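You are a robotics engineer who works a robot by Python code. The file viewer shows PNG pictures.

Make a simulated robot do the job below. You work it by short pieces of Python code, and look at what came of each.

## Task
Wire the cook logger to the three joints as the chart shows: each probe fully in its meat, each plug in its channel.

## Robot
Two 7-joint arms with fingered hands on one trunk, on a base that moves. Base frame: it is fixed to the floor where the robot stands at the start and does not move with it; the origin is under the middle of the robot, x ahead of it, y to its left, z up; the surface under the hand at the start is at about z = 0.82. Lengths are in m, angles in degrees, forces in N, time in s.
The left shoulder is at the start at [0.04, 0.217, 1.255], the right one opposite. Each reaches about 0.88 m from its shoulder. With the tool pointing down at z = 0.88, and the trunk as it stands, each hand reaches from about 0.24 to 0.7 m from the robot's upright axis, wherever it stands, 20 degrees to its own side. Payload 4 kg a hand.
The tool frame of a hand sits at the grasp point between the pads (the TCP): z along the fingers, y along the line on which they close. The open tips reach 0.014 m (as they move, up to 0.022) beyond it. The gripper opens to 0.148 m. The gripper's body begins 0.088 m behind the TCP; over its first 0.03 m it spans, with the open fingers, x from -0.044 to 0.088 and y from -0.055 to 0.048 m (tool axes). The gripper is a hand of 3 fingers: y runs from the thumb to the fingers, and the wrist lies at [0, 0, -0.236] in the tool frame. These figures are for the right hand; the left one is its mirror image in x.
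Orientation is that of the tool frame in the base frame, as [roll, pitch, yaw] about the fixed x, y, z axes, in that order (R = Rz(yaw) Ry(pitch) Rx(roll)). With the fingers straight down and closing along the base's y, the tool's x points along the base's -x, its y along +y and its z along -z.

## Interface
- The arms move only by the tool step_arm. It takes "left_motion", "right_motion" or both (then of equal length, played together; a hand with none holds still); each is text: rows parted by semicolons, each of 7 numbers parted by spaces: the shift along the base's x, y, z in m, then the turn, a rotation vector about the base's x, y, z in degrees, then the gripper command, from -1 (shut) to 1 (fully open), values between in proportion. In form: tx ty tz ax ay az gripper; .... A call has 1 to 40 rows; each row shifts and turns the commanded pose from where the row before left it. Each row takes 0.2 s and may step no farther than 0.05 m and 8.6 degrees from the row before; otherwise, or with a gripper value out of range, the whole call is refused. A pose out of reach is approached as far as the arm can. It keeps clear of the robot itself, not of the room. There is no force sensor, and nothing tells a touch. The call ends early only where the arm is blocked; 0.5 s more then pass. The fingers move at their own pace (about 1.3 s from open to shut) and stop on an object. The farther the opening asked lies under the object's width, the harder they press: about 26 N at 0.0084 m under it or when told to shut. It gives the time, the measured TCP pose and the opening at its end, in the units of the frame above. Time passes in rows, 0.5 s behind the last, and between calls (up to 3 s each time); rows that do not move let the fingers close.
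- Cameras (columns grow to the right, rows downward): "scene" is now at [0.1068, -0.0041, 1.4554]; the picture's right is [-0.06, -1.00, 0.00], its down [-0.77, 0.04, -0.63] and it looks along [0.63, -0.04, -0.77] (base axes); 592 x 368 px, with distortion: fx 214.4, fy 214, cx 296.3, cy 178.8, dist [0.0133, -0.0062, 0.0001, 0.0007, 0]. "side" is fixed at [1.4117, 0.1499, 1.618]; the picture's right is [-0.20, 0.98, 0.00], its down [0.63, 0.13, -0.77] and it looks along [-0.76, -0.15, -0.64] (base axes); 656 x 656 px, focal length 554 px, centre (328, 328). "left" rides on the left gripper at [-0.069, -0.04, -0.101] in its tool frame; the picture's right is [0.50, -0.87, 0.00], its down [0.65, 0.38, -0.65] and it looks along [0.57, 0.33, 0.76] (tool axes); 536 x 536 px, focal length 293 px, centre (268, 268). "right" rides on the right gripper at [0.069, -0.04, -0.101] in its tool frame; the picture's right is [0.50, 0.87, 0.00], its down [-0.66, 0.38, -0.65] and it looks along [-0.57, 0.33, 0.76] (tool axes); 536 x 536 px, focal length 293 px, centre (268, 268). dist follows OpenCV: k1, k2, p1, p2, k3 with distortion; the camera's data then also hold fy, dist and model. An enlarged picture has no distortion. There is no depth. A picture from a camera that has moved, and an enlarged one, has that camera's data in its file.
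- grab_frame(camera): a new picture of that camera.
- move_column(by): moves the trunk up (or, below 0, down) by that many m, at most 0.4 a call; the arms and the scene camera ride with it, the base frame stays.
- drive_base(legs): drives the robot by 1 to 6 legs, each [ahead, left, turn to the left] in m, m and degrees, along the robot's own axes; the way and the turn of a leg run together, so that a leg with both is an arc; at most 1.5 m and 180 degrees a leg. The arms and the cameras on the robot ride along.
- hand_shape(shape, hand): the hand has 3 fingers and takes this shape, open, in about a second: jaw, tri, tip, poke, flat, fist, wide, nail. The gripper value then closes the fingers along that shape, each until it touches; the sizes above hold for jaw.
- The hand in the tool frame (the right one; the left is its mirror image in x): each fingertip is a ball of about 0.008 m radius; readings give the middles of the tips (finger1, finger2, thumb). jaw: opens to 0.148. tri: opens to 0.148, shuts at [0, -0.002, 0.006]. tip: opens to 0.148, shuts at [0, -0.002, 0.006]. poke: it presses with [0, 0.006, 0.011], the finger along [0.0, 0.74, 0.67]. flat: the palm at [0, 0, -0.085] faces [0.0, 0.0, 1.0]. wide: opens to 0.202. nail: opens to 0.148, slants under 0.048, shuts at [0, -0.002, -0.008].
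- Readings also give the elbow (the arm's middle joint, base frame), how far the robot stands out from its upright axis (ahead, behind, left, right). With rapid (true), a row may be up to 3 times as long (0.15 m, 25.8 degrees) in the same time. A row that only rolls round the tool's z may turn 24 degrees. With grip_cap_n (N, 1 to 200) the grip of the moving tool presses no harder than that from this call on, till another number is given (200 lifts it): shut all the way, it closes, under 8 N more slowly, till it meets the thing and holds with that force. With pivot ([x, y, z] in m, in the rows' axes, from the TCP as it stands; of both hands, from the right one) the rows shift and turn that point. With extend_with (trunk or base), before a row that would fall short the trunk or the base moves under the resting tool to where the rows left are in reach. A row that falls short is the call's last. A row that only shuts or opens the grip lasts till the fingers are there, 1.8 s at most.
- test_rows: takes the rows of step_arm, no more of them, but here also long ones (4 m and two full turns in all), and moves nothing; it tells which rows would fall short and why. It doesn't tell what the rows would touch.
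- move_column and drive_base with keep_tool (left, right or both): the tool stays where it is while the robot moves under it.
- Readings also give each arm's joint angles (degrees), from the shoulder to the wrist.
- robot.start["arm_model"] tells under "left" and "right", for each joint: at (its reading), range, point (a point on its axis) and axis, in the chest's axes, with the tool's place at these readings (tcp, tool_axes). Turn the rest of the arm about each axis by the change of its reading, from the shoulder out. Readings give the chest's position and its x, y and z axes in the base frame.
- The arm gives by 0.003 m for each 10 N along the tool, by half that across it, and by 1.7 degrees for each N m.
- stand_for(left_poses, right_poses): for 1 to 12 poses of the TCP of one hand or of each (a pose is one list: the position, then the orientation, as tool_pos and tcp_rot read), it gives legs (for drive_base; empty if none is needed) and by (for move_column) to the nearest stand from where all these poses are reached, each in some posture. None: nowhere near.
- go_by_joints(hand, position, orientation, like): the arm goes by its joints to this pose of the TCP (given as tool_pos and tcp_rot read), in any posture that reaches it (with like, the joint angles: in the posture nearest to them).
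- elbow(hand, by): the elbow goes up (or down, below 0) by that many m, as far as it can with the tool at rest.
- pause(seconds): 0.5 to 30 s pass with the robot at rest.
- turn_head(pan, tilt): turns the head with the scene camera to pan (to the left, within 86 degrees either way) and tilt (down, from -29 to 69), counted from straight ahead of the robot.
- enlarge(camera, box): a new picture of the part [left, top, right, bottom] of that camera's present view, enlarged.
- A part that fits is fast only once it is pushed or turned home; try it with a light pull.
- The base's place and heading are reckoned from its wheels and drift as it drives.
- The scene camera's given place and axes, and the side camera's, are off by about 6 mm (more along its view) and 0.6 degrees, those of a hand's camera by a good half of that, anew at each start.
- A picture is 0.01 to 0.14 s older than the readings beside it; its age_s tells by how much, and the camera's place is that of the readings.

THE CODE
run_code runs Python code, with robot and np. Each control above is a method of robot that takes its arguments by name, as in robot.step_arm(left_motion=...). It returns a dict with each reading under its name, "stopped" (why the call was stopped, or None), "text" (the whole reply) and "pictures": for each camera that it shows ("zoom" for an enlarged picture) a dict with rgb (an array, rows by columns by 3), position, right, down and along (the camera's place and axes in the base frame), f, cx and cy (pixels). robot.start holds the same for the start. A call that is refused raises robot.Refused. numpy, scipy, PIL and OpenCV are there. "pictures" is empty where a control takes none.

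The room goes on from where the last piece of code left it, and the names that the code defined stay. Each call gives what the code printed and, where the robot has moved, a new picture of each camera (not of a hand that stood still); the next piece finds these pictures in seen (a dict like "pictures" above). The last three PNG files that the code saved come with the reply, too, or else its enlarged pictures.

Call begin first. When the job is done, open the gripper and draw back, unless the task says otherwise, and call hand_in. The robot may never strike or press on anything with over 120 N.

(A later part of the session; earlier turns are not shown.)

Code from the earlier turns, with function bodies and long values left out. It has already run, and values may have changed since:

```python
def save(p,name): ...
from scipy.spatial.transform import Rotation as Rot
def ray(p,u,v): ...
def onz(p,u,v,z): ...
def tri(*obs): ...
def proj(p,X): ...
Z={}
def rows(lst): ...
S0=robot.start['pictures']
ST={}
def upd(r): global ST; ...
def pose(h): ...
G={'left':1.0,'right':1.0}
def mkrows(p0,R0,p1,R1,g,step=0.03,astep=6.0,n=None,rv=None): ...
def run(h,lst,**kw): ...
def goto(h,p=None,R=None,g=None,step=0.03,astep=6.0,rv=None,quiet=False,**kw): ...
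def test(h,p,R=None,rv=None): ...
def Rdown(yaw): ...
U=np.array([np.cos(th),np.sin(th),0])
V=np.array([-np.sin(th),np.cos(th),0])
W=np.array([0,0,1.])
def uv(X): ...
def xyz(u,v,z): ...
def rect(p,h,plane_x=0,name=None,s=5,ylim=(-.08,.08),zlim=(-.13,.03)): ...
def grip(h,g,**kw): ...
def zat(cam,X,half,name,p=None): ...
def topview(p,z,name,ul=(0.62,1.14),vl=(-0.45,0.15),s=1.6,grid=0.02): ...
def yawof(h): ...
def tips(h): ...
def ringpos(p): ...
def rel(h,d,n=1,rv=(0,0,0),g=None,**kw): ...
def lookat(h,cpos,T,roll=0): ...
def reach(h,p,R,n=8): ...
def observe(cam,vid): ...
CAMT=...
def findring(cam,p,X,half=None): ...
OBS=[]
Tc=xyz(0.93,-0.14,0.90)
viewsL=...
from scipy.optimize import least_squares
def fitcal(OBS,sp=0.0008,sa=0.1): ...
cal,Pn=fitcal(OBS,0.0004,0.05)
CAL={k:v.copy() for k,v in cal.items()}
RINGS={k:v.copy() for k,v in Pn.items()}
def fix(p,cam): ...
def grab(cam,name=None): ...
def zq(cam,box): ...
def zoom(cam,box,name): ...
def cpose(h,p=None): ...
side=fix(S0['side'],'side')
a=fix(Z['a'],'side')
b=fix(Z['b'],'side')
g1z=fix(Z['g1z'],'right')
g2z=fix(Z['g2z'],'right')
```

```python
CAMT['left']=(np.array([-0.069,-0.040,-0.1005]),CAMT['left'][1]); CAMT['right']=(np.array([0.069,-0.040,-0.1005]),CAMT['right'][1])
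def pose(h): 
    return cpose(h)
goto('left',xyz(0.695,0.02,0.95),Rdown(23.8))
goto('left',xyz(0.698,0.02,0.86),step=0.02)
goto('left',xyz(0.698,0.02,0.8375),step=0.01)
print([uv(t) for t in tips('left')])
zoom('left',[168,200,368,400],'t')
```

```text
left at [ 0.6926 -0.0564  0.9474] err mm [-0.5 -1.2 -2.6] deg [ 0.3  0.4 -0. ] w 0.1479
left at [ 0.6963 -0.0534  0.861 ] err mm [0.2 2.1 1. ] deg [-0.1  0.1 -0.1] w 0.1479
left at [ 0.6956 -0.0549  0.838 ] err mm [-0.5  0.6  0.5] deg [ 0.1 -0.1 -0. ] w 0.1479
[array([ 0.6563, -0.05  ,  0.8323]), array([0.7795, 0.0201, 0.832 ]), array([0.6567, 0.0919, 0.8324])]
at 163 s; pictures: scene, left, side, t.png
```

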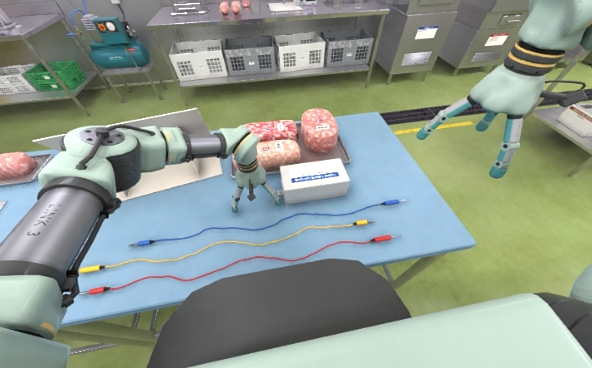

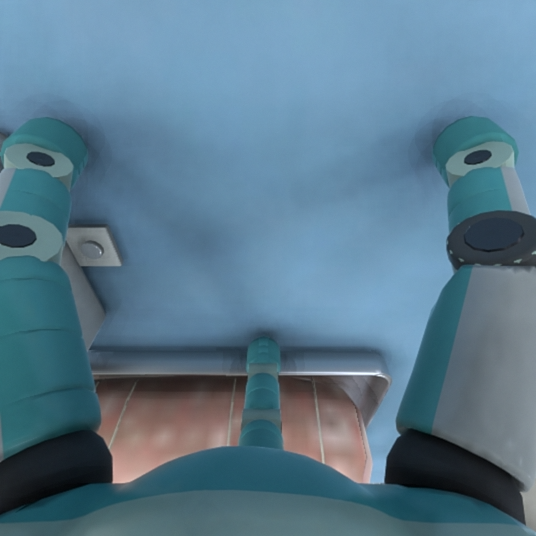

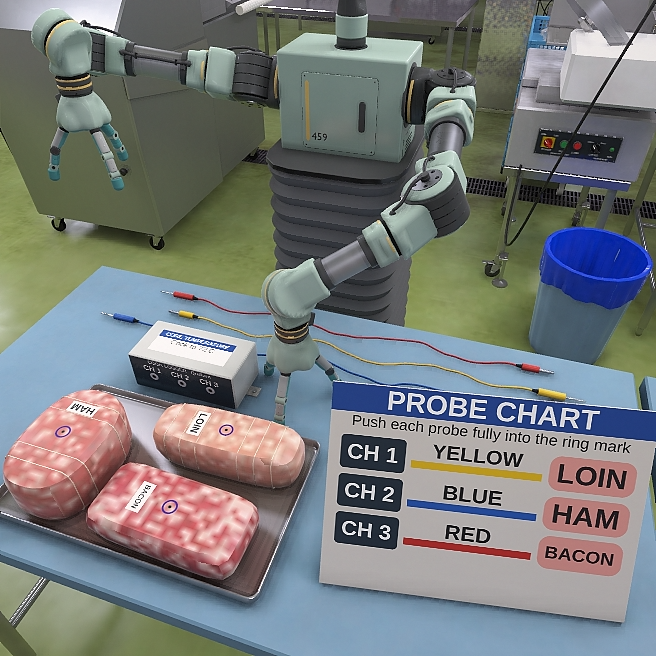

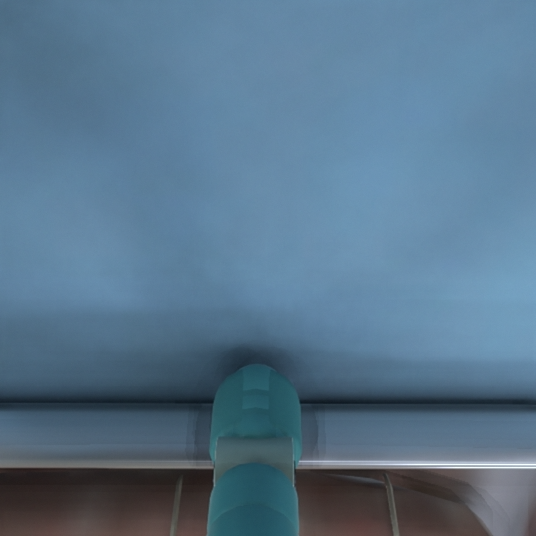

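```python
def ringnow(k,cam='side',z=None):
    p=side if cam=='side' else grab(cam)
    f=findring(cam,p,RINGS[k])
    if f is None: return None
    return onz(f[0],f[1],f[2],RINGS[k][2])
b0=ringnow('bacon'); print(uv(b0))
for i in range(9):
    rel('left',U*0.003)
    db=(uv(ringnow('bacon'))-uv(b0))*1000
    t=ST['left_fingertips'][1]
    print(uv(pose('left')[0]),ST['left_tcp_rot'],t,round(np.hypot(*t[:2]),4),uv(tips('left')[1]),np.round(db,2))
    if abs(db[0])>1.5 or np.hypot(*t[:2])<0.068: break
```

```text
[ 1.0121 -0.0621  0.8818]
[0.6994 0.0206 0.8391] [-179.7, 0.3, 23.7] [0.071, 0.0413, 0.0054] 0.0821 [0.7815 0.0201 0.8331] [-0.  0.  0.]
[0.7028 0.0193 0.8381] [-179.7, 0.3, 23.6] [0.071, 0.0413, 0.0054] 0.0821 [0.7849 0.0187 0.8321] [-0.  0.  0.]
[0.7056 0.0196 0.8377] [-179.7, 0.2, 23.7] [0.071, 0.0413, 0.0054] 0.0821 [0.7877 0.0191 0.8317] [0.04 0.04 0.  ]
[0.7081 0.0191 0.8381] [-179.7, 0.2, 23.7] [0.0684, 0.0392, 0.0074] 0.0788 [0.7869 0.0192 0.8301] [0.06 0.04 0.  ]
[0.7109 0.0189 0.8389] [-179.7, 0.2, 23.7] [0.0673, 0.0392, 0.0084] 0.0779 [0.7888 0.0185 0.8301] [0.1  0.03 0.  ]
[0.71   0.0182 0.8394] [-179.7, 0.3, 23.7] [0.0659, 0.038, 0.0084] 0.0761 [0.786  0.018  0.8303] [0.15 0.02 0.  ]
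[0.7114 0.0195 0.8398] [-179.7, 0.2, 23.9] [0.0653, 0.0371, 0.0082] 0.0751 [0.7865 0.0202 0.8309] [0.22 0.01 0.  ]
[0.7135 0.0183 0.8387] [-179.8, 0.3, 24.1] [0.0653, 0.0371, 0.0082] 0.0751 [0.7886 0.0193 0.8299] [ 0.53 -0.07  0.  ]
[0.7173 0.0201 0.8355] [-179.3, 0.7, 24.3] [0.0742, 0.0417, 0.0051] 0.0851 [0.8023 0.022  0.8288] [12.61 -3.65  0.  ]
at 170 s; pictures: scene, left, side, 316_zoom.png, 320_zoom.png, 324_zoom.png
```

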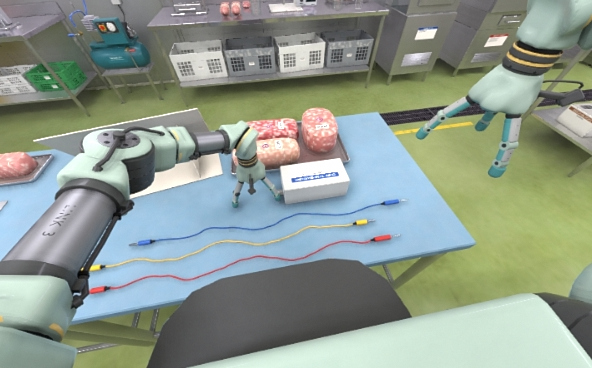

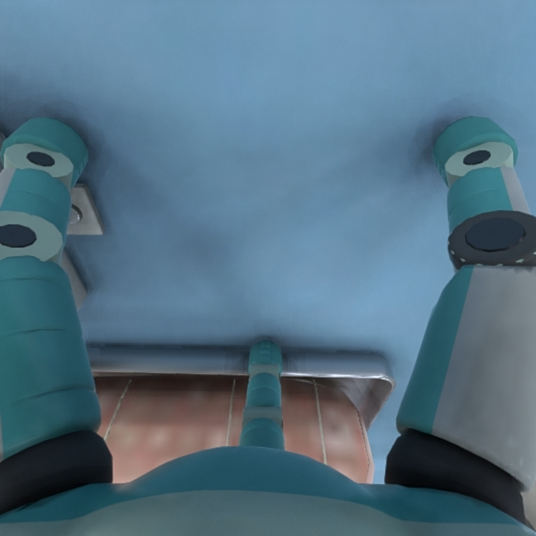

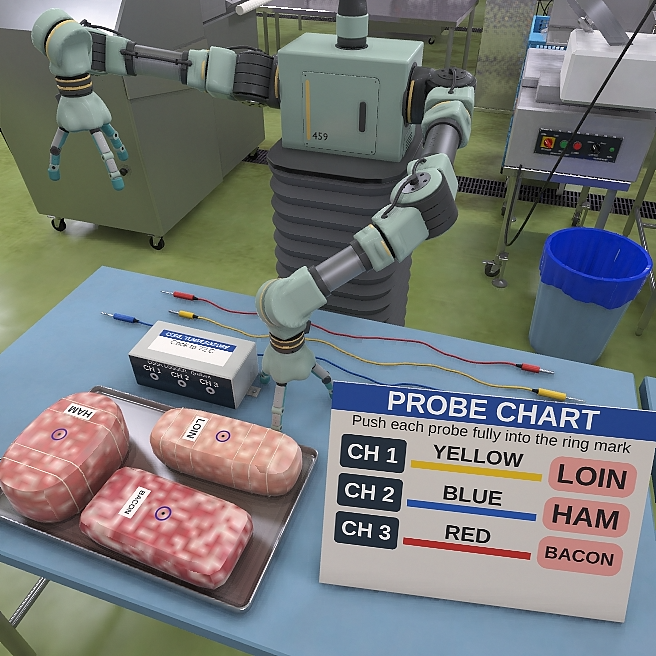

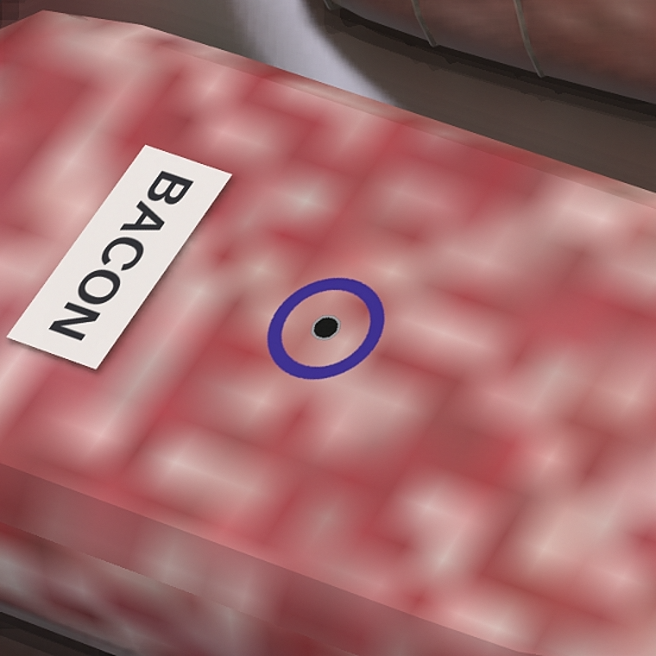

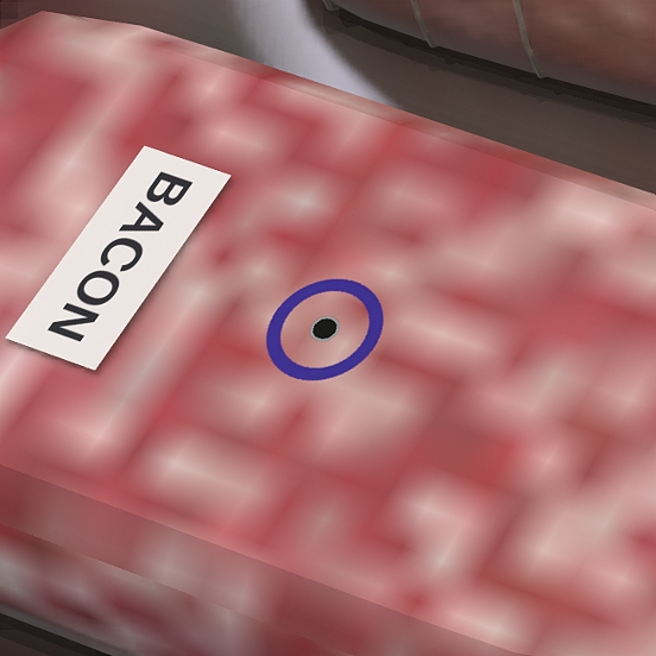

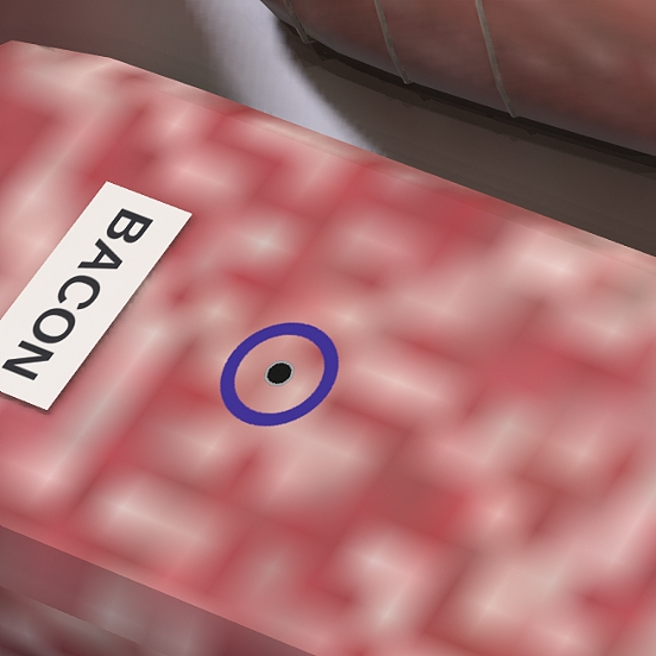

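```python
rel('left',-U*0.025,n=3)
goto('left',xyz(0.68,0.03,1.0))
goto('left',xyz(0.52,0.30,1.15),Rdown(-20))
# right hand: plug points to -V; thumb behind (+V side): tool y = -V
def Rplug(a,mode,theta,front_finger='thumb'):
    # a: plug direction (unit). returns tool rotation for the hand leaning back by theta
    up=W-a*(a@W); up/=np.linalg.norm(up); t=np.radians(theta)
    z=np.sin(t)*a-np.cos(t)*up; f=np.cos(t)*a+np.sin(t)*up
    y=f if mode=='behind' else -f
    return np.array([np.cross(y,z),y,z]).T
R=Rplug(-V,'behind',0); print(Rot.from_matrix(R).as_euler('xyz',degrees=True), yawof('right'),ST['right_joint angles'])
goto('right',xyz(0.535,-0.29,0.95),rv=[0,0,(353.8-(yawof('right')%360))],astep=8)
p=grab('right','y1')
zat('right',xyz(0.535,-0.32,0.827),70,'y1z',p)
zat('side',xyz(0.535,-0.32,0.827),55,'y1s')
```

```text
left at [ 0.6814 -0.0443  1.0001] err mm [ 2.1 -0.6  0.1] deg [ 0.  -0.1 -0. ] w 0.1476
left at [0.5458 0.2454 1.1483] err mm [-3.6  3.3 -1.7] deg [-0.2 -0.3  0.1] w 0.1476
[180.    0.   -6.2] -155.82209744362243 [120.5, 75.1, -100.0, 112.2, -123.5, 131.9, 49.4]
right at [ 0.4994 -0.3448  0.9486] err mm [-1.2  1.3 -1.4] deg [ 0.1 -0.2 -0.5] w 0.1473
at 181 s; pictures: scene, right, left, side, y1z.png, y1s.png
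```

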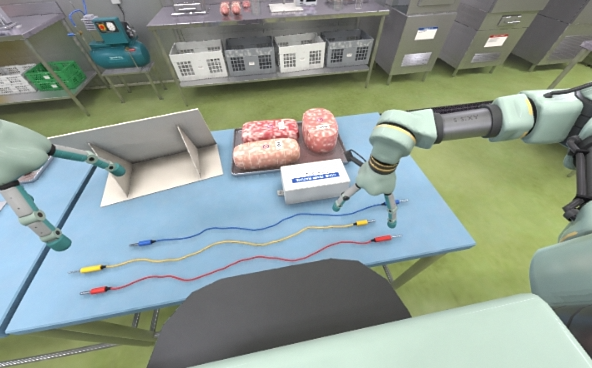

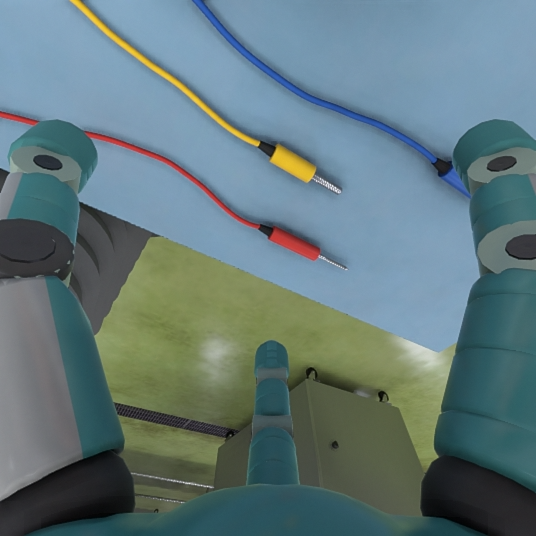

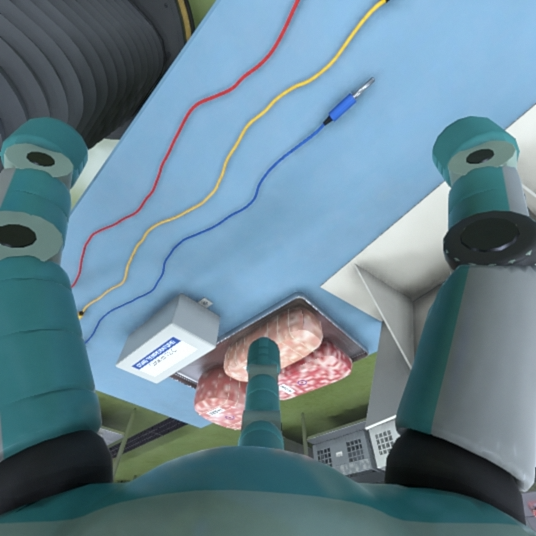

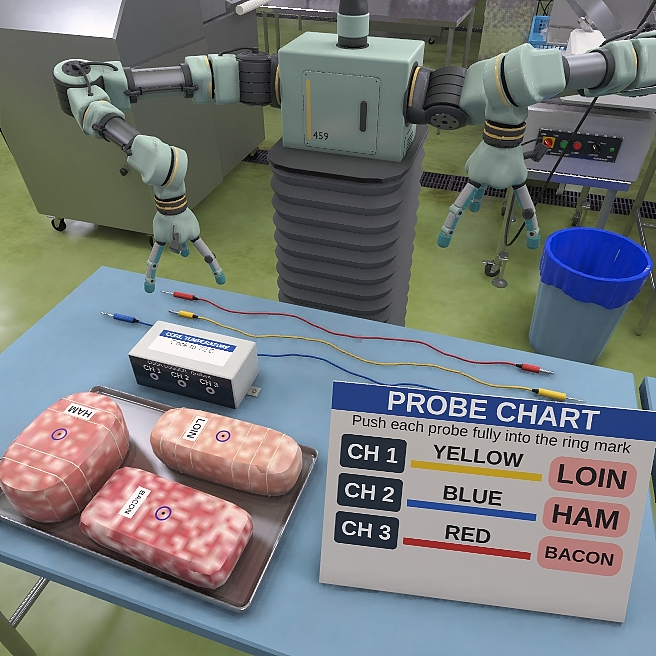

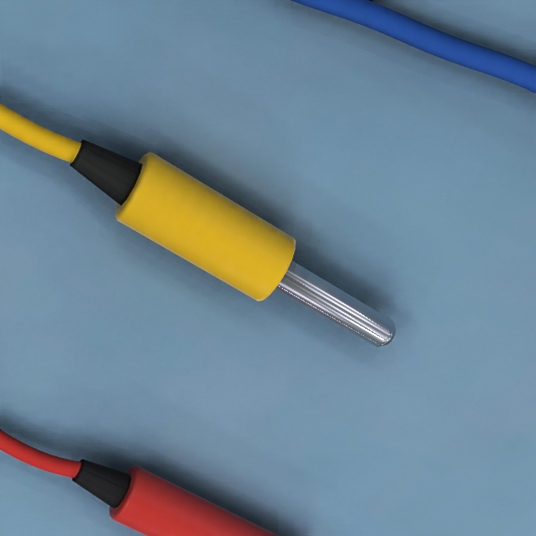

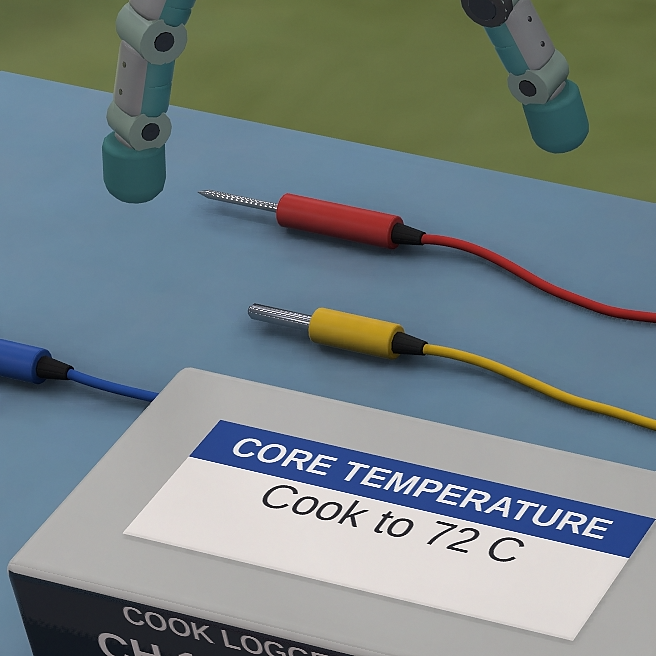

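```python
y1z=Z['y1z'];y1s=Z['y1s']
print(uv(tri((y1z,392,337),(y1s,248,310))[0]),tri((y1z,392,337),(y1s,248,310))[1])
print(uv(tri((y1z,76,153),(y1s,425,348))[0]),tri((y1z,76,153),(y1s,425,348))[1])
for nm,px in [('rear a',(149,152)),('rear b',(115,219)),('front a',(296,239)),('front b',(263,302)),('pin a',(385,318)),('pin b',(372,343)),('tip',(393,338)),('relief a',(82,140)),('relief b',(71,165)),('relief c',(143,164)),('relief d',(122,205))]:
    print(nm,uv(onz(y1z,*px,0.828)))
```

```text
[ 0.5362 -0.3519  0.8279] [0.0009, 0.0009]
[ 0.5362 -0.2763  0.8282] [0.0004, 0.0004]
rear a [ 0.5428 -0.2878  0.828 ]
rear b [ 0.5287 -0.2885  0.828 ]
front a [ 0.543  -0.3214  0.828 ]
front b [ 0.529  -0.3232  0.828 ]
pin a [ 0.5386 -0.347   0.828 ]
pin b [ 0.5328 -0.3482  0.828 ]
tip [ 0.5359 -0.3513  0.828 ]
relief a [ 0.5385 -0.2759  0.828 ]
relief b [ 0.5335 -0.2762  0.828 ]
relief c [ 0.5404 -0.2879  0.828 ]
relief d [ 0.5317 -0.2884  0.828 ]
at 181 s; pictures: none, as the robot has not moved
```

```python
grip('right',-0.55)
Rg=Rplug(-V,'behind',0)
goto('right',xyz(0.536,-0.2883,0.87),Rg,step=0.02)
goto('right',xyz(0.536,-0.2883,0.848),Rg,step=0.01)
print([uv(t) for t in tips('right')])
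p=grab('right'); zat('right',xyz(0.535,-0.31,0.83),110,'t1',p)
zat('side',xyz(0.535,-0.30,0.85),55,'t2')
```

```text
right w 0.032 [[0.0203, 0.0106, 0.0054], [-0.0206, 0.011, 0.0066], [0.0005, -0.0248, 0.0055]]
right at [ 0.5023 -0.3438  0.8693] err mm [ 0.6  0.7 -0.7] deg [0.2 0.2 0. ] w 0.032
right at [ 0.5027 -0.3451  0.8476] err mm [ 1.  -0.6 -0.4] deg [ 0.1  0.2 -0. ] w 0.032
[array([ 0.5577, -0.3005,  0.8417]), array([ 0.5168, -0.3005,  0.8421]), array([ 0.5375, -0.264 ,  0.8422])]
at 186 s; pictures: scene, right, side, t1.png, t2.png
```

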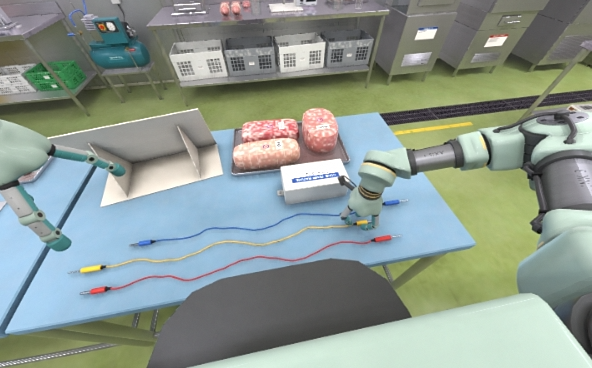

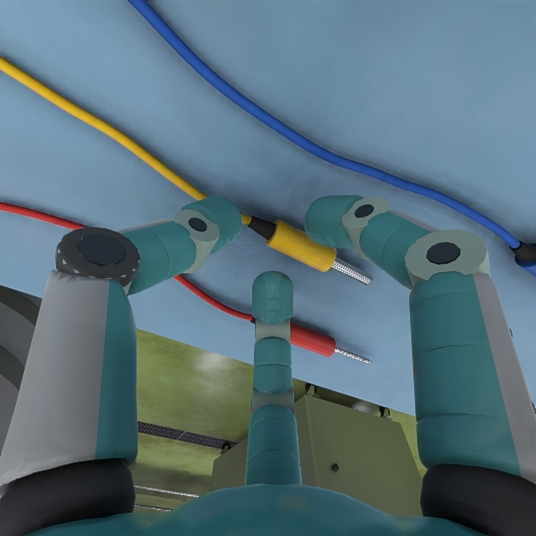

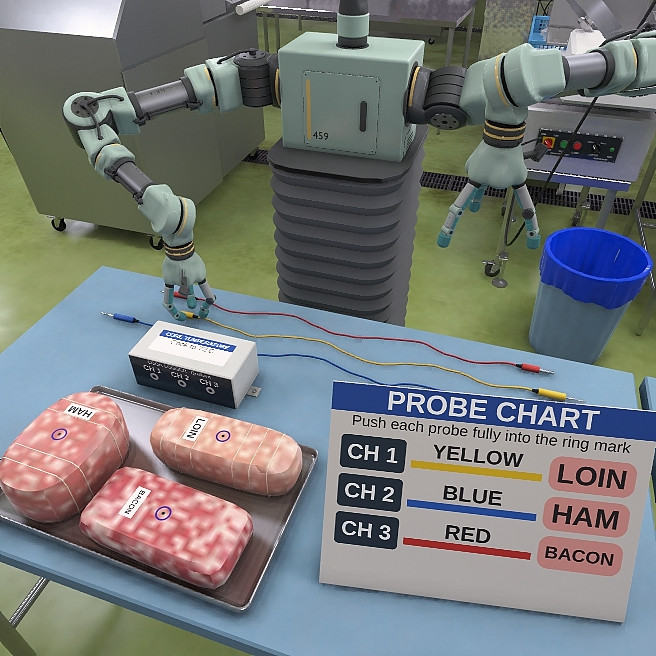

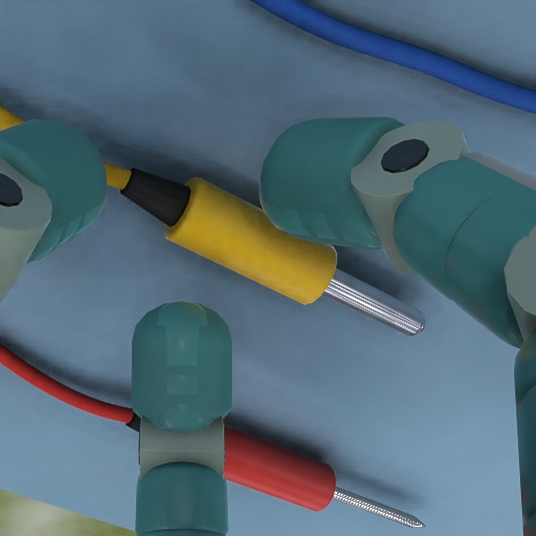

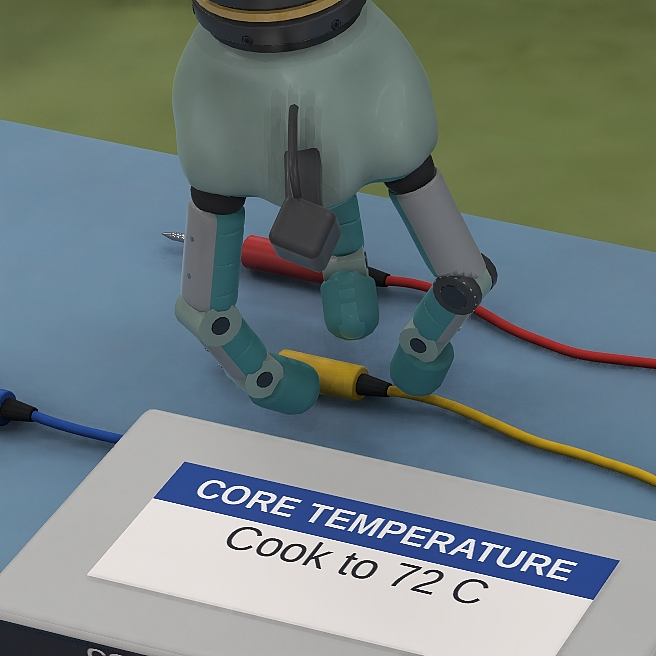

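```python
goto('right',xyz(0.5358,-0.2885,0.8365),Rg,step=0.005)
print([uv(t) for t in tips('right')])
def shot(h,name,X=None,half=100):
    p=grab(h); t,R=cpose(h,p)
    return zat(h,t+R[:,2]*0.006+R[:,1]*0.015 if X is None else X,half,name,p)
grip('right',-0.68); 
grip('right',-0.76); shot('right','t1')
grip('right',-0.86); shot('right','t2')
zat('side',xyz(0.535,-0.30,0.85),55,'t3')
```

```text
right at [ 0.5008 -0.3459  0.8389] err mm [-0.8 -1.2  2.4] deg [-0.1 -0.3  0. ] w 0.0317
[array([ 0.5559, -0.3015,  0.8332]), array([ 0.515 , -0.3015,  0.8332]), array([ 0.5357, -0.265 ,  0.8334])]
right w 0.0238 [[0.0168, 0.0103, 0.0058], [-0.0165, 0.0092, 0.0059], [0.0002, -0.0189, 0.0055]]
right w 0.0164 [[0.0156, 0.0095, 0.0078], [-0.0161, 0.0089, 0.0067], [0.0002, -0.0162, 0.0061]]
right w 0.0095 [[0.0103, 0.0059, 0.0048], [-0.0104, 0.0049, 0.0048], [-0.0001, -0.0121, 0.0057]]
at 191 s; pictures: scene, right, side, t1.png, t2.png, t3.png
```

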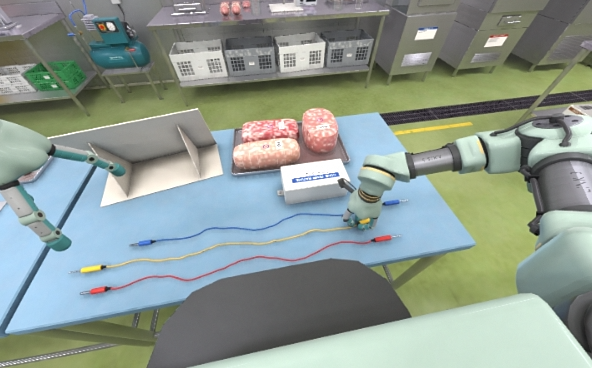

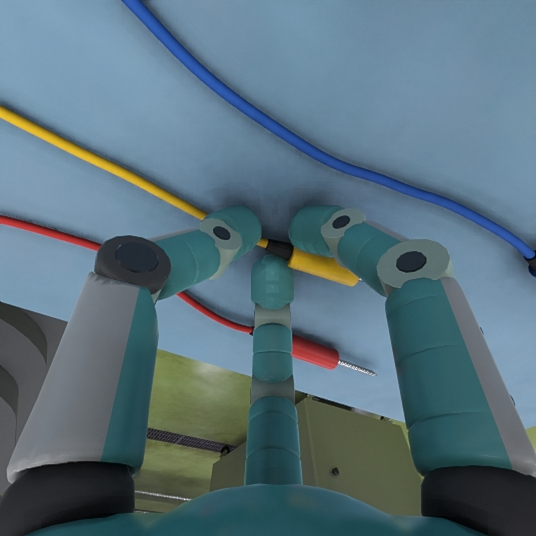

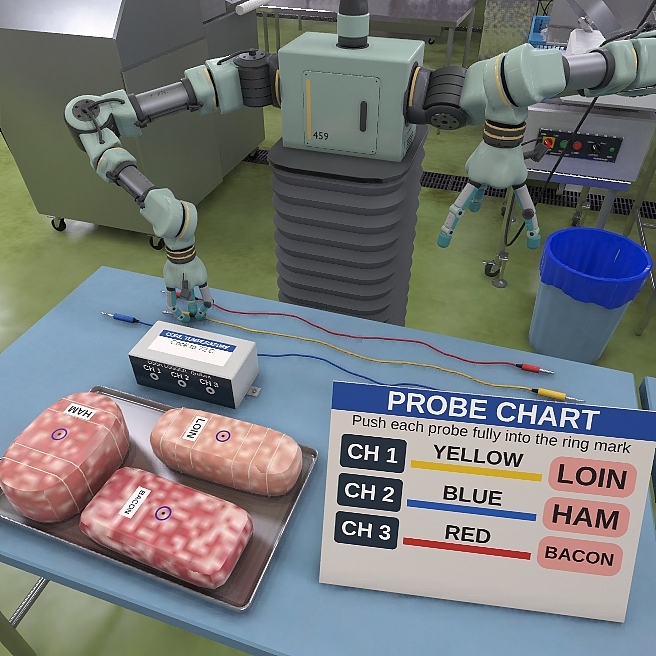

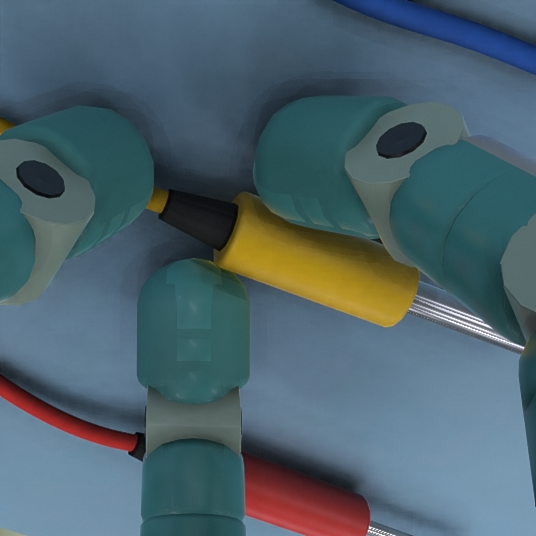

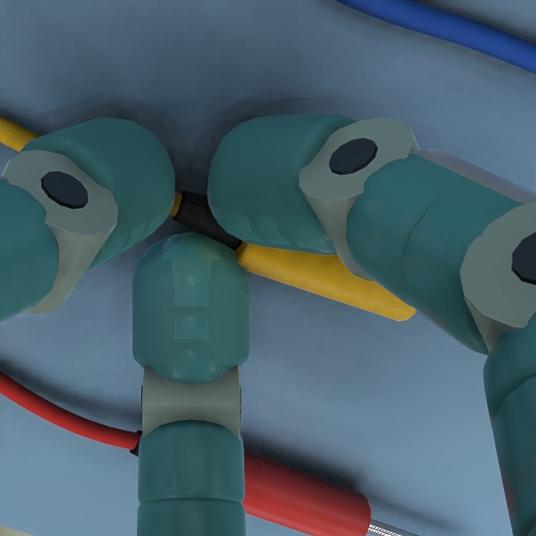

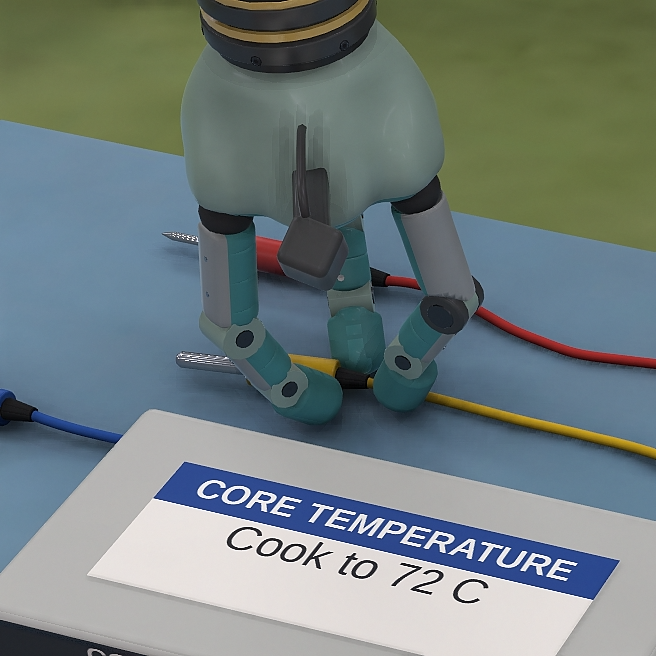

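```python
grip('right',-0.55)
rel('right',W*0.05,n=4)
Rg=Rplug(-V,'front',40)
print(Rot.from_matrix(Rg).as_euler('xyz',degrees=True),ST['right_joint angles'])
p=grab('right'); zat('right',xyz(0.535,-0.33,0.828),80,'t1',p)
zat('side',xyz(0.535,-0.33,0.83),55,'t2')
```

```text
right w 0.0323 [[0.0212, 0.0123, 0.0062], [-0.0207, 0.0122, 0.006], [0.0004, -0.023, 0.0056]]
[-140.     0.   173.8] [89.6, 52.1, -116.1, 121.7, -128.2, 80.1, -40.5]
at 193 s; pictures: scene, right, side, t1.png, t2.png
```

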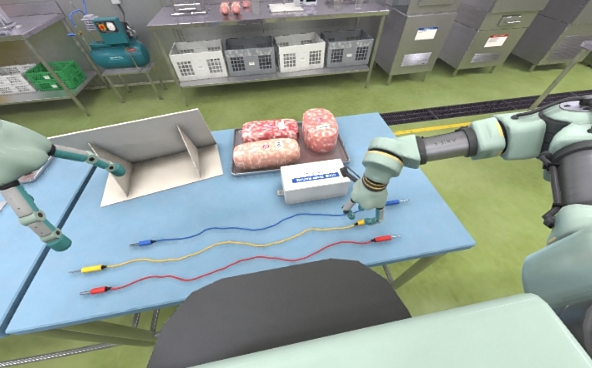

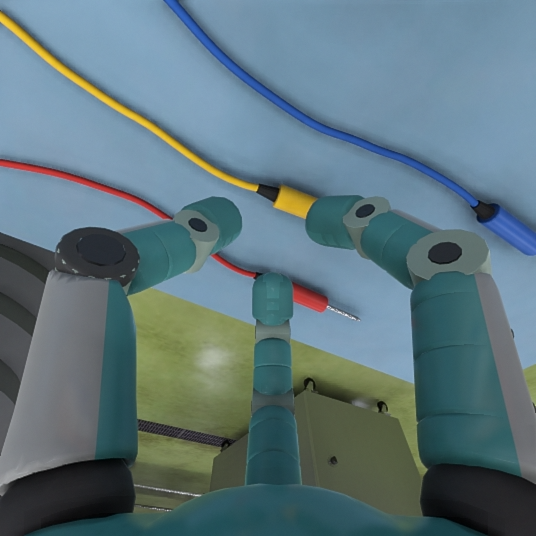

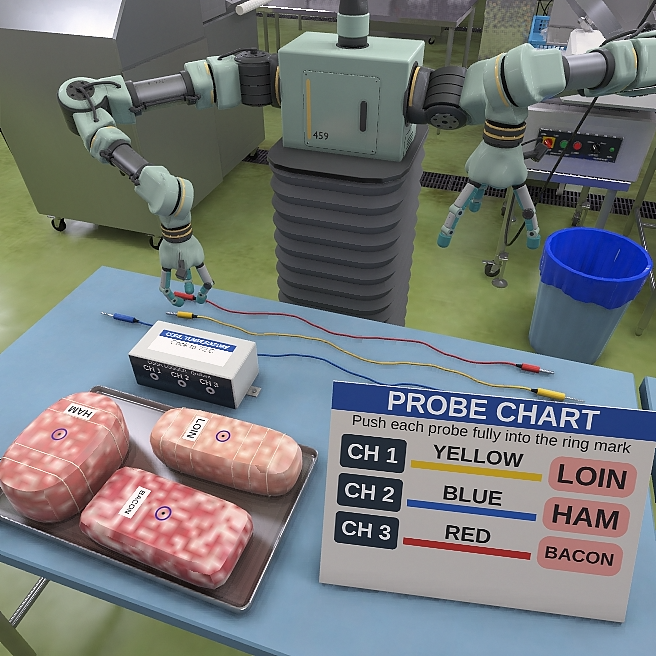

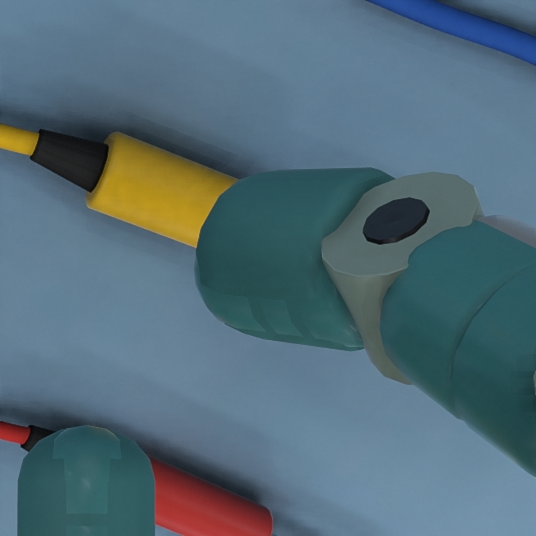

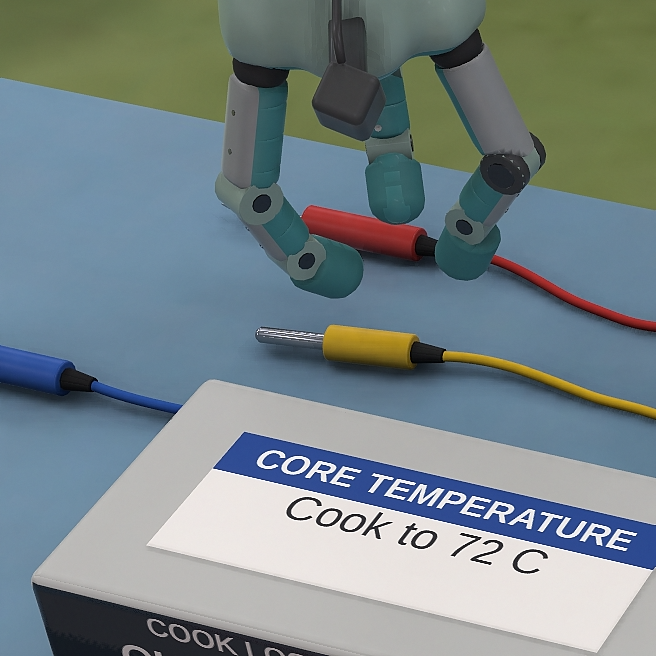

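```python
AM=robot.start['arm_model']
def fk(h,q,allp=False):
    m=AM[h]; R=np.eye(3); t=np.zeros(3); pts=[];axs=[]
    for i in range(7):
        ax=np.array(m['axis'][i]); ax/=np.linalg.norm(ax); pt=np.array(m['point'][i])
        pts.append(R@pt+t); axs.append(R@ax)
        Ri=Rot.from_rotvec(ax*np.radians(q[i]-m['at'][i])).as_matrix()
        t=t+R@(pt-Ri@pt); R=R@Ri
    T=Rot.from_matrix(np.array(m['tool_axes']).T).as_matrix()
    if allp: return R@np.array(m['tcp'])+t,R@T,np.array(pts),np.array(axs)
    return R@np.array(m['tcp'])+t,R@T
def chest(): return np.array(ST['chest position']),np.array(ST['chest axes']).T
cp,cR=chest(); p,R=fk('right',ST['right_joint angles']); print(cp+cR@p,cp+cR.T@p,pose('right')[0],ST['chest axes'])
def ik(h,p,R,ch,q0,w=0.002,qref=None):
    cp,cR=ch; pl=cR.T@(p-cp); Rl=cR.T@R; rg=np.array(AM[h]['range'])
    qref=np.array(q0 if qref is None else qref,float)
    def res(q):
        a,b=fk(h,q); return np.r_[(a-pl)*1000,Rot.from_matrix(b@Rl.T).as_rotvec(degrees=True)*3,(q-qref)*w]
    s=least_squares(res,np.clip(q0,rg[:,0]+3.1,rg[:,1]-3.1),bounds=(rg[:,0]+3,rg[:,1]-3),max_nfev=60)
    return s.x,np.linalg.norm(s.fun[:6])
def stand(u,v,hd,z=1.254):
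    Rz=Rot.from_euler('z',hd-6.2,degrees=True).as_matrix(); return xyz(u,v,z)+Rz@np.array([0.006,0,0]),Rz
zoom('side',[255,90,445,280],'t1')
sc=grab('scene'); zoom('scene',[130,240,430,368],'t2')
```

```text
[ 0.4983 -0.3439  0.8898] [ 0.5591 -0.2549  0.8925] [ 0.501  -0.3463  0.8879] [[0.9934, -0.1146, -0.0036], [0.1146, 0.9934, -0.0004], [0.0036, 0.0, 1.0]]
at 193 s; pictures: t1.png, t2.png
```

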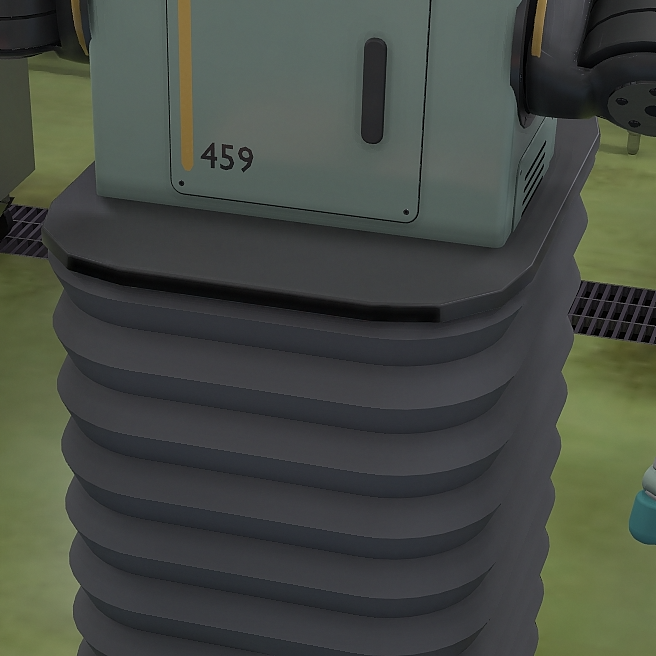

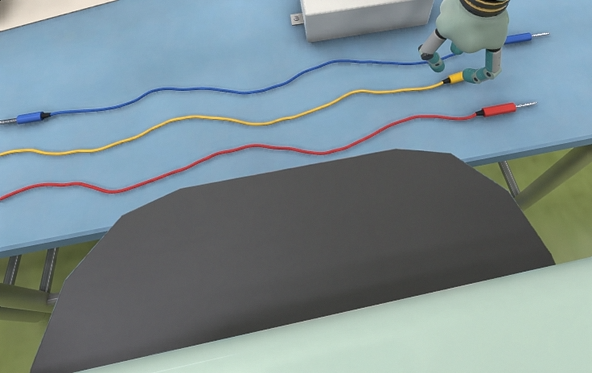

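```python
base=np.array([0.1367,-0.0465,0])
t1,t2=Z['t1'],Z['t2']
for o1,o2 in [((372,308),(180,189)),((441,307),(122,215)),((70,256),(452,154))]:
    X,e=tri((t1,*o1),(t2,*o2)); print(uv(X-base),e); zt=X[2]
for o2 in [(65,280),(503,187),(555,264),(30,372)]:
    X=uv(onz(t2,*o2,zt)-base); print(X,np.hypot(*X[:2]))
for o1 in [(505,292),(535,262),(598,135),(43,228)]:
    X=uv(onz(t1,*o1,zt)-base); print(X,np.hypot(*X[:2]))
print(uv(base))
def Rgrasp(a,theta,h='right',front='thumb',up=None):
    # Y grasp, one finger in front on top; 'up' = side of the plug on which the hand is
    up=W if up is None else up
    up=up-a*(a@up); up=up/np.linalg.norm(up); t=np.radians(theta)
    z=np.sin(t)*a-np.cos(t)*up; f=np.cos(t)*a+np.sin(t)*up
    R=np.array([np.cross(-f,z),-f,z]).T
    k={'thumb':0,'finger1':-120,'finger2':120}[front]*(1 if h=='right' else -1)
    return R@Rot.from_euler('z',k,degrees=True).as_matrix()
R=Rgrasp(-U,42,'right','finger1'); print(uv(R@np.array([0.866,0.5,0])),uv(R@CAMT['right'][0]))
q0=np.array([99.0,10.9,-106.9,41.3,-106.2,105.0,-64.1])
for hd in [30,45,60,75]:
  for vb in [-0.3,-0.2,-0.1]:
    out=[]
    for v in [-0.127,-0.247]:
      for front in ['finger1']:
        best=None
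        for q7 in [-120,0,120]:
            q=q0.copy(); q[6]=q7; q[1]+=hd
            qq,e=ik('right',xyz(0.825,v,0.872),Rgrasp(-U,42,'right',front),stand(0.145,vb,hd,1.2),q)
            if best is None or e<best[1]-0.1: best=(qq,e)
        out.append((np.round(best[0]).astype(int).tolist(),round(best[1],1)))
    print(hd,vb,out)
```

```text
[0.2064 0.0771 1.1256] [0.0004, 0.0004]
[0.1958 0.1158 1.1271] [0.0001, 0.0001]
[ 0.1939 -0.1215  1.126 ] [0.0011, 0.0011]
[0.1638 0.1471 1.126 ] 0.22019475817454554
[ 0.1656 -0.1499  1.126 ] 0.22335882452535188
[ 0.116  -0.1622  1.126 ] 0.19942649055928197
[0.1214 0.1575 1.126 ] 0.1988663492533794
[0.1612 0.147  1.126 ] 0.21815995088576695
[0.1126 0.1555 1.126 ] 0.19204409233326938
[-0.1144  0.155   1.126 ] 0.19269885529106046
[ 0.1598 -0.1527  1.126 ] 0.22099842568740877
[ 0.1409 -0.0315  0.    ]
[-0.7431  0.      0.6691] [ 0.0377 -0.0691  0.1013]
30 -0.3 [([81, 9, -98, 11, -98, 112, 57], np.float64(86.8)), ([80, 17, -98, 11, -110, 126, 41], np.float64(61.1))]
30 -0.2 [([80, 16, -97, 11, -109, 124, 44], np.float64(64.7)), ([81, 24, -118, 11, -98, 132, 28], np.float64(47.3))]
30 -0.1 [([81, 23, -113, 11, -102, 131, 30], np.float64(49.4)), ([81, 31, -130, 11, -93, 134, 17], np.float64(41.3))]
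45 -0.3 [([80, 25, -103, 11, -97, 123, 49], np.float64(55.8)), ([79, 33, -122, 11, -90, 134, 31], np.float64(31.9))]
45 -0.2 [([79, 32, -115, 11, -95, 133, 34], np.float64(35.2)), ([78, 41, -135, 11, -86, 140, 17], np.float64(20.5))]
45 -0.1 [([79, 39, -133, 11, -86, 139, 20], np.float64(22.1)), ([76, 49, -132, 11, -94, 142, 6], np.float64(18.0))]
60 -0.3 [([77, 42, -115, 11, -89, 132, 39], np.float64(29.8)), ([75, 51, -130, 11, -85, 143, 20], np.float64(9.4))]
60 -0.2 [([76, 49, -131, 11, -82, 141, 23], np.float64(12.0)), ([71, 59, -135, 11, -86, 147, 6], np.float64(2.0))]
60 -0.1 [([72, 57, -137, 11, -83, 146, 9], np.float64(2.7)), ([65, 67, -128, 11, -92, 146, -2], np.float64(4.3))]
75 -0.3 [([72, 59, -131, 11, -74, 139, 28], np.float64(11.8)), ([67, 75, -117, 26, -84, 135, 26], np.float64(0.0))]
75 -0.2 [([66, 72, -115, 21, -87, 138, 24], np.float64(0.0)), ([64, 83, -125, 30, -76, 130, 19], np.float64(0.0))]
75 -0.1 [([65, 83, -123, 30, -78, 130, 22], np.float64(0.0)), ([24, 80, -126, 11, -55, 144, -10], np.float64(2.5))]
at 193 s; pictures: none, as the robot has not moved
```

```python
rel('right',W*0.04,n=2)
upd(robot.hand_shape(shape='tri',hand='right')); G['right']=1.0
grip('right',-0.5)
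Rg=Rgrasp(-V,40,'right','finger1')
P=xyz(0.536,-0.295,0.875)
print(reach('right',P,Rg))
goto('right',P,Rg,step=0.02)
print(ST['right_joint angles'])
p=grab('right'); zat('right',xyz(0.535,-0.33,0.828),80,'t1',p)
zat('side',xyz(0.535,-0.31,0.85),55,'t2')
```

```text
right w 0.0354 [[0.0223, 0.0126, 0.0061], [-0.0224, 0.0131, 0.0056], [0.0006, -0.0268, 0.006]]
(True, 'every row is in reach\nright fingertips at the last pose, as now bent (base frame): [[0.499, -0.374, 0.889], [0.48, -0.342, 0.864], [0.526, -0.346, 0.863]]')
right at [ 0.5028 -0.349   0.8766] err mm [1.8 2.2 1.6] deg [ 0.   0.5 -0. ] w 0.0357
[85.3, 24.4, -123.0, 111.9, -149.8, 124.0, 19.9]
at 200 s; pictures: scene, right, side, t1.png, t2.png
```

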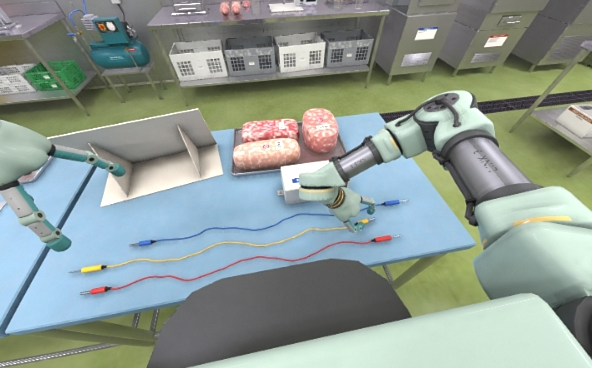

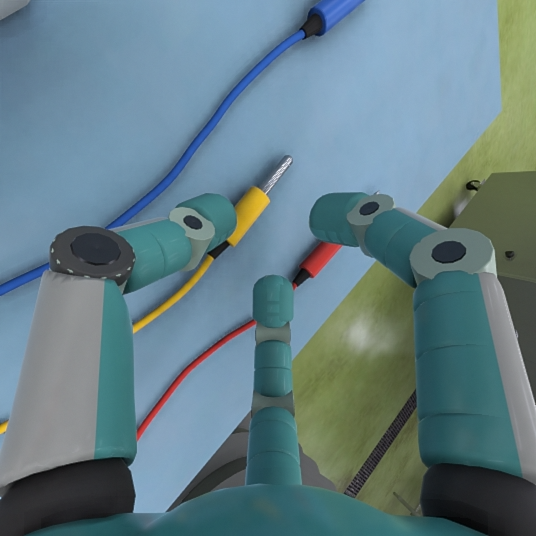

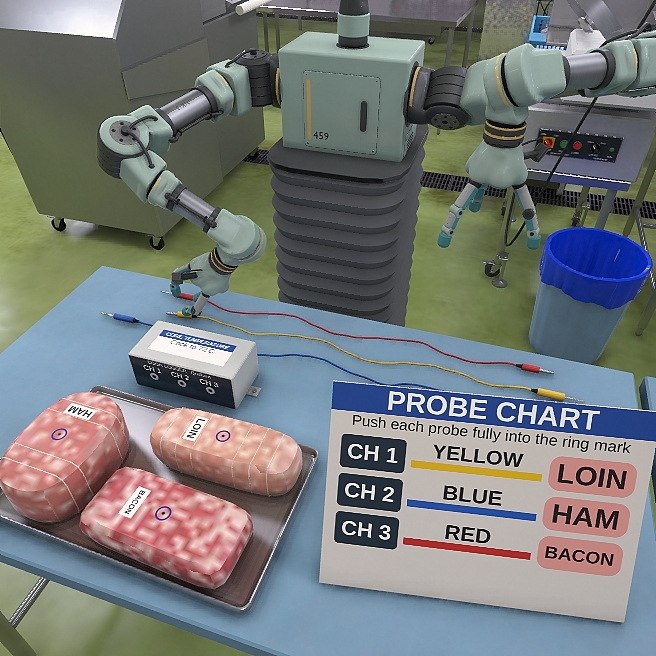

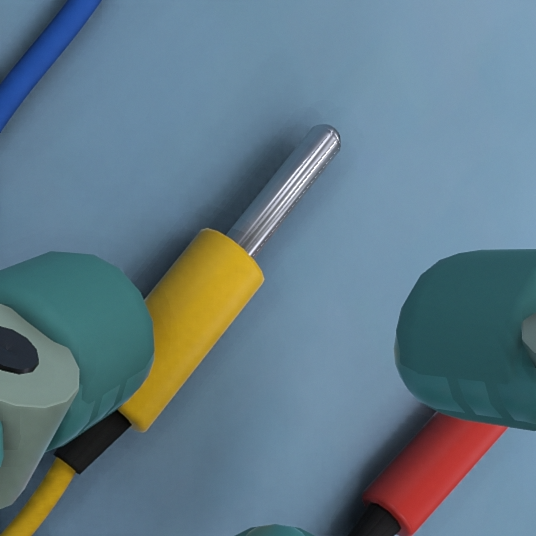

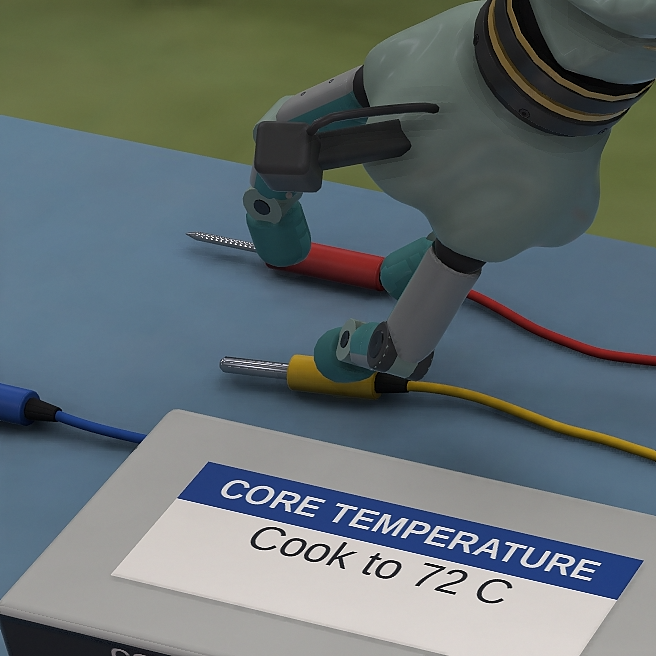

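```python
t1=Z['t1']
A=onz(t1,324,142,0.828); B=onz(t1,66,465,0.828); print(uv(A),uv(B),np.linalg.norm(A-B))
print(uv(tri((t1,324,142),(Z['t2'],227,365))[0]),uv(tri((t1,66,465),(Z['t2'],407,385))[0]))
def grasp_pose(pinch,a,theta,h='right',front='finger1'):
    R=Rgrasp(a,theta,h,front); z=R[:,2]; t=np.radians(theta); f=np.cos(t)*a+np.sin(t)*W
    return pinch+0.0087*f-0.0058*z,R
def settle(h,P,R,tol=0.0007,n=3):
    for i in range(n):
        p,R1=pose(h); e=P-p
        if np.linalg.norm(e)<tol: break
        rel(h,e,rv=Rot.from_matrix(R@R1.T).as_rotvec(degrees=True))
    p,R1=pose(h); print('settled err',np.round(uv(p-P)*1000,1),np.round(Rot.from_matrix(R1@R.T).as_rotvec(degrees=True),1))
av=(A-B)/np.linalg.norm(A-B)
pin=B+av*0.022; pin[2]=0.8315
P,Rg=grasp_pose(pin,av,40)
grip('right',-0.6)
goto('right',P+W*0.014,Rg,step=0.01); settle('right',P+W*0.014,Rg)
rel('right',-W*0.014,n=4)
print([uv(t) for t in tips('right')],uv(pose('right')[0]-P))
shot('right','t1',pin,90); zat('side',pin+W*0.01,55,'t2')
```

```text
[ 0.5447 -0.3523  0.828 ] [ 0.5349 -0.2804  0.828 ] 0.07250867258866349
[ 0.5446 -0.3523  0.8277] [ 0.5349 -0.2803  0.8282]
right w 0.0293 [[0.0192, 0.011, 0.0055], [-0.0182, 0.0107, 0.006], [0.0002, -0.0227, 0.0069]]
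right at [ 0.5013 -0.3633  0.8554] err mm [-0.9 -1.8 -0.1] deg [ 0.  -0.3 -0.2] w 0.0294
settled err [-0.1 -1.1  1.9] [-0.2 -0.   0.4]
[array([ 0.5419, -0.3244,  0.8545]), array([ 0.5203, -0.3027,  0.8331]), array([ 0.558 , -0.2974,  0.832 ])] [0.0007 0.001  0.0029]
at 206 s; pictures: scene, right, side, t1.png, t2.png
```

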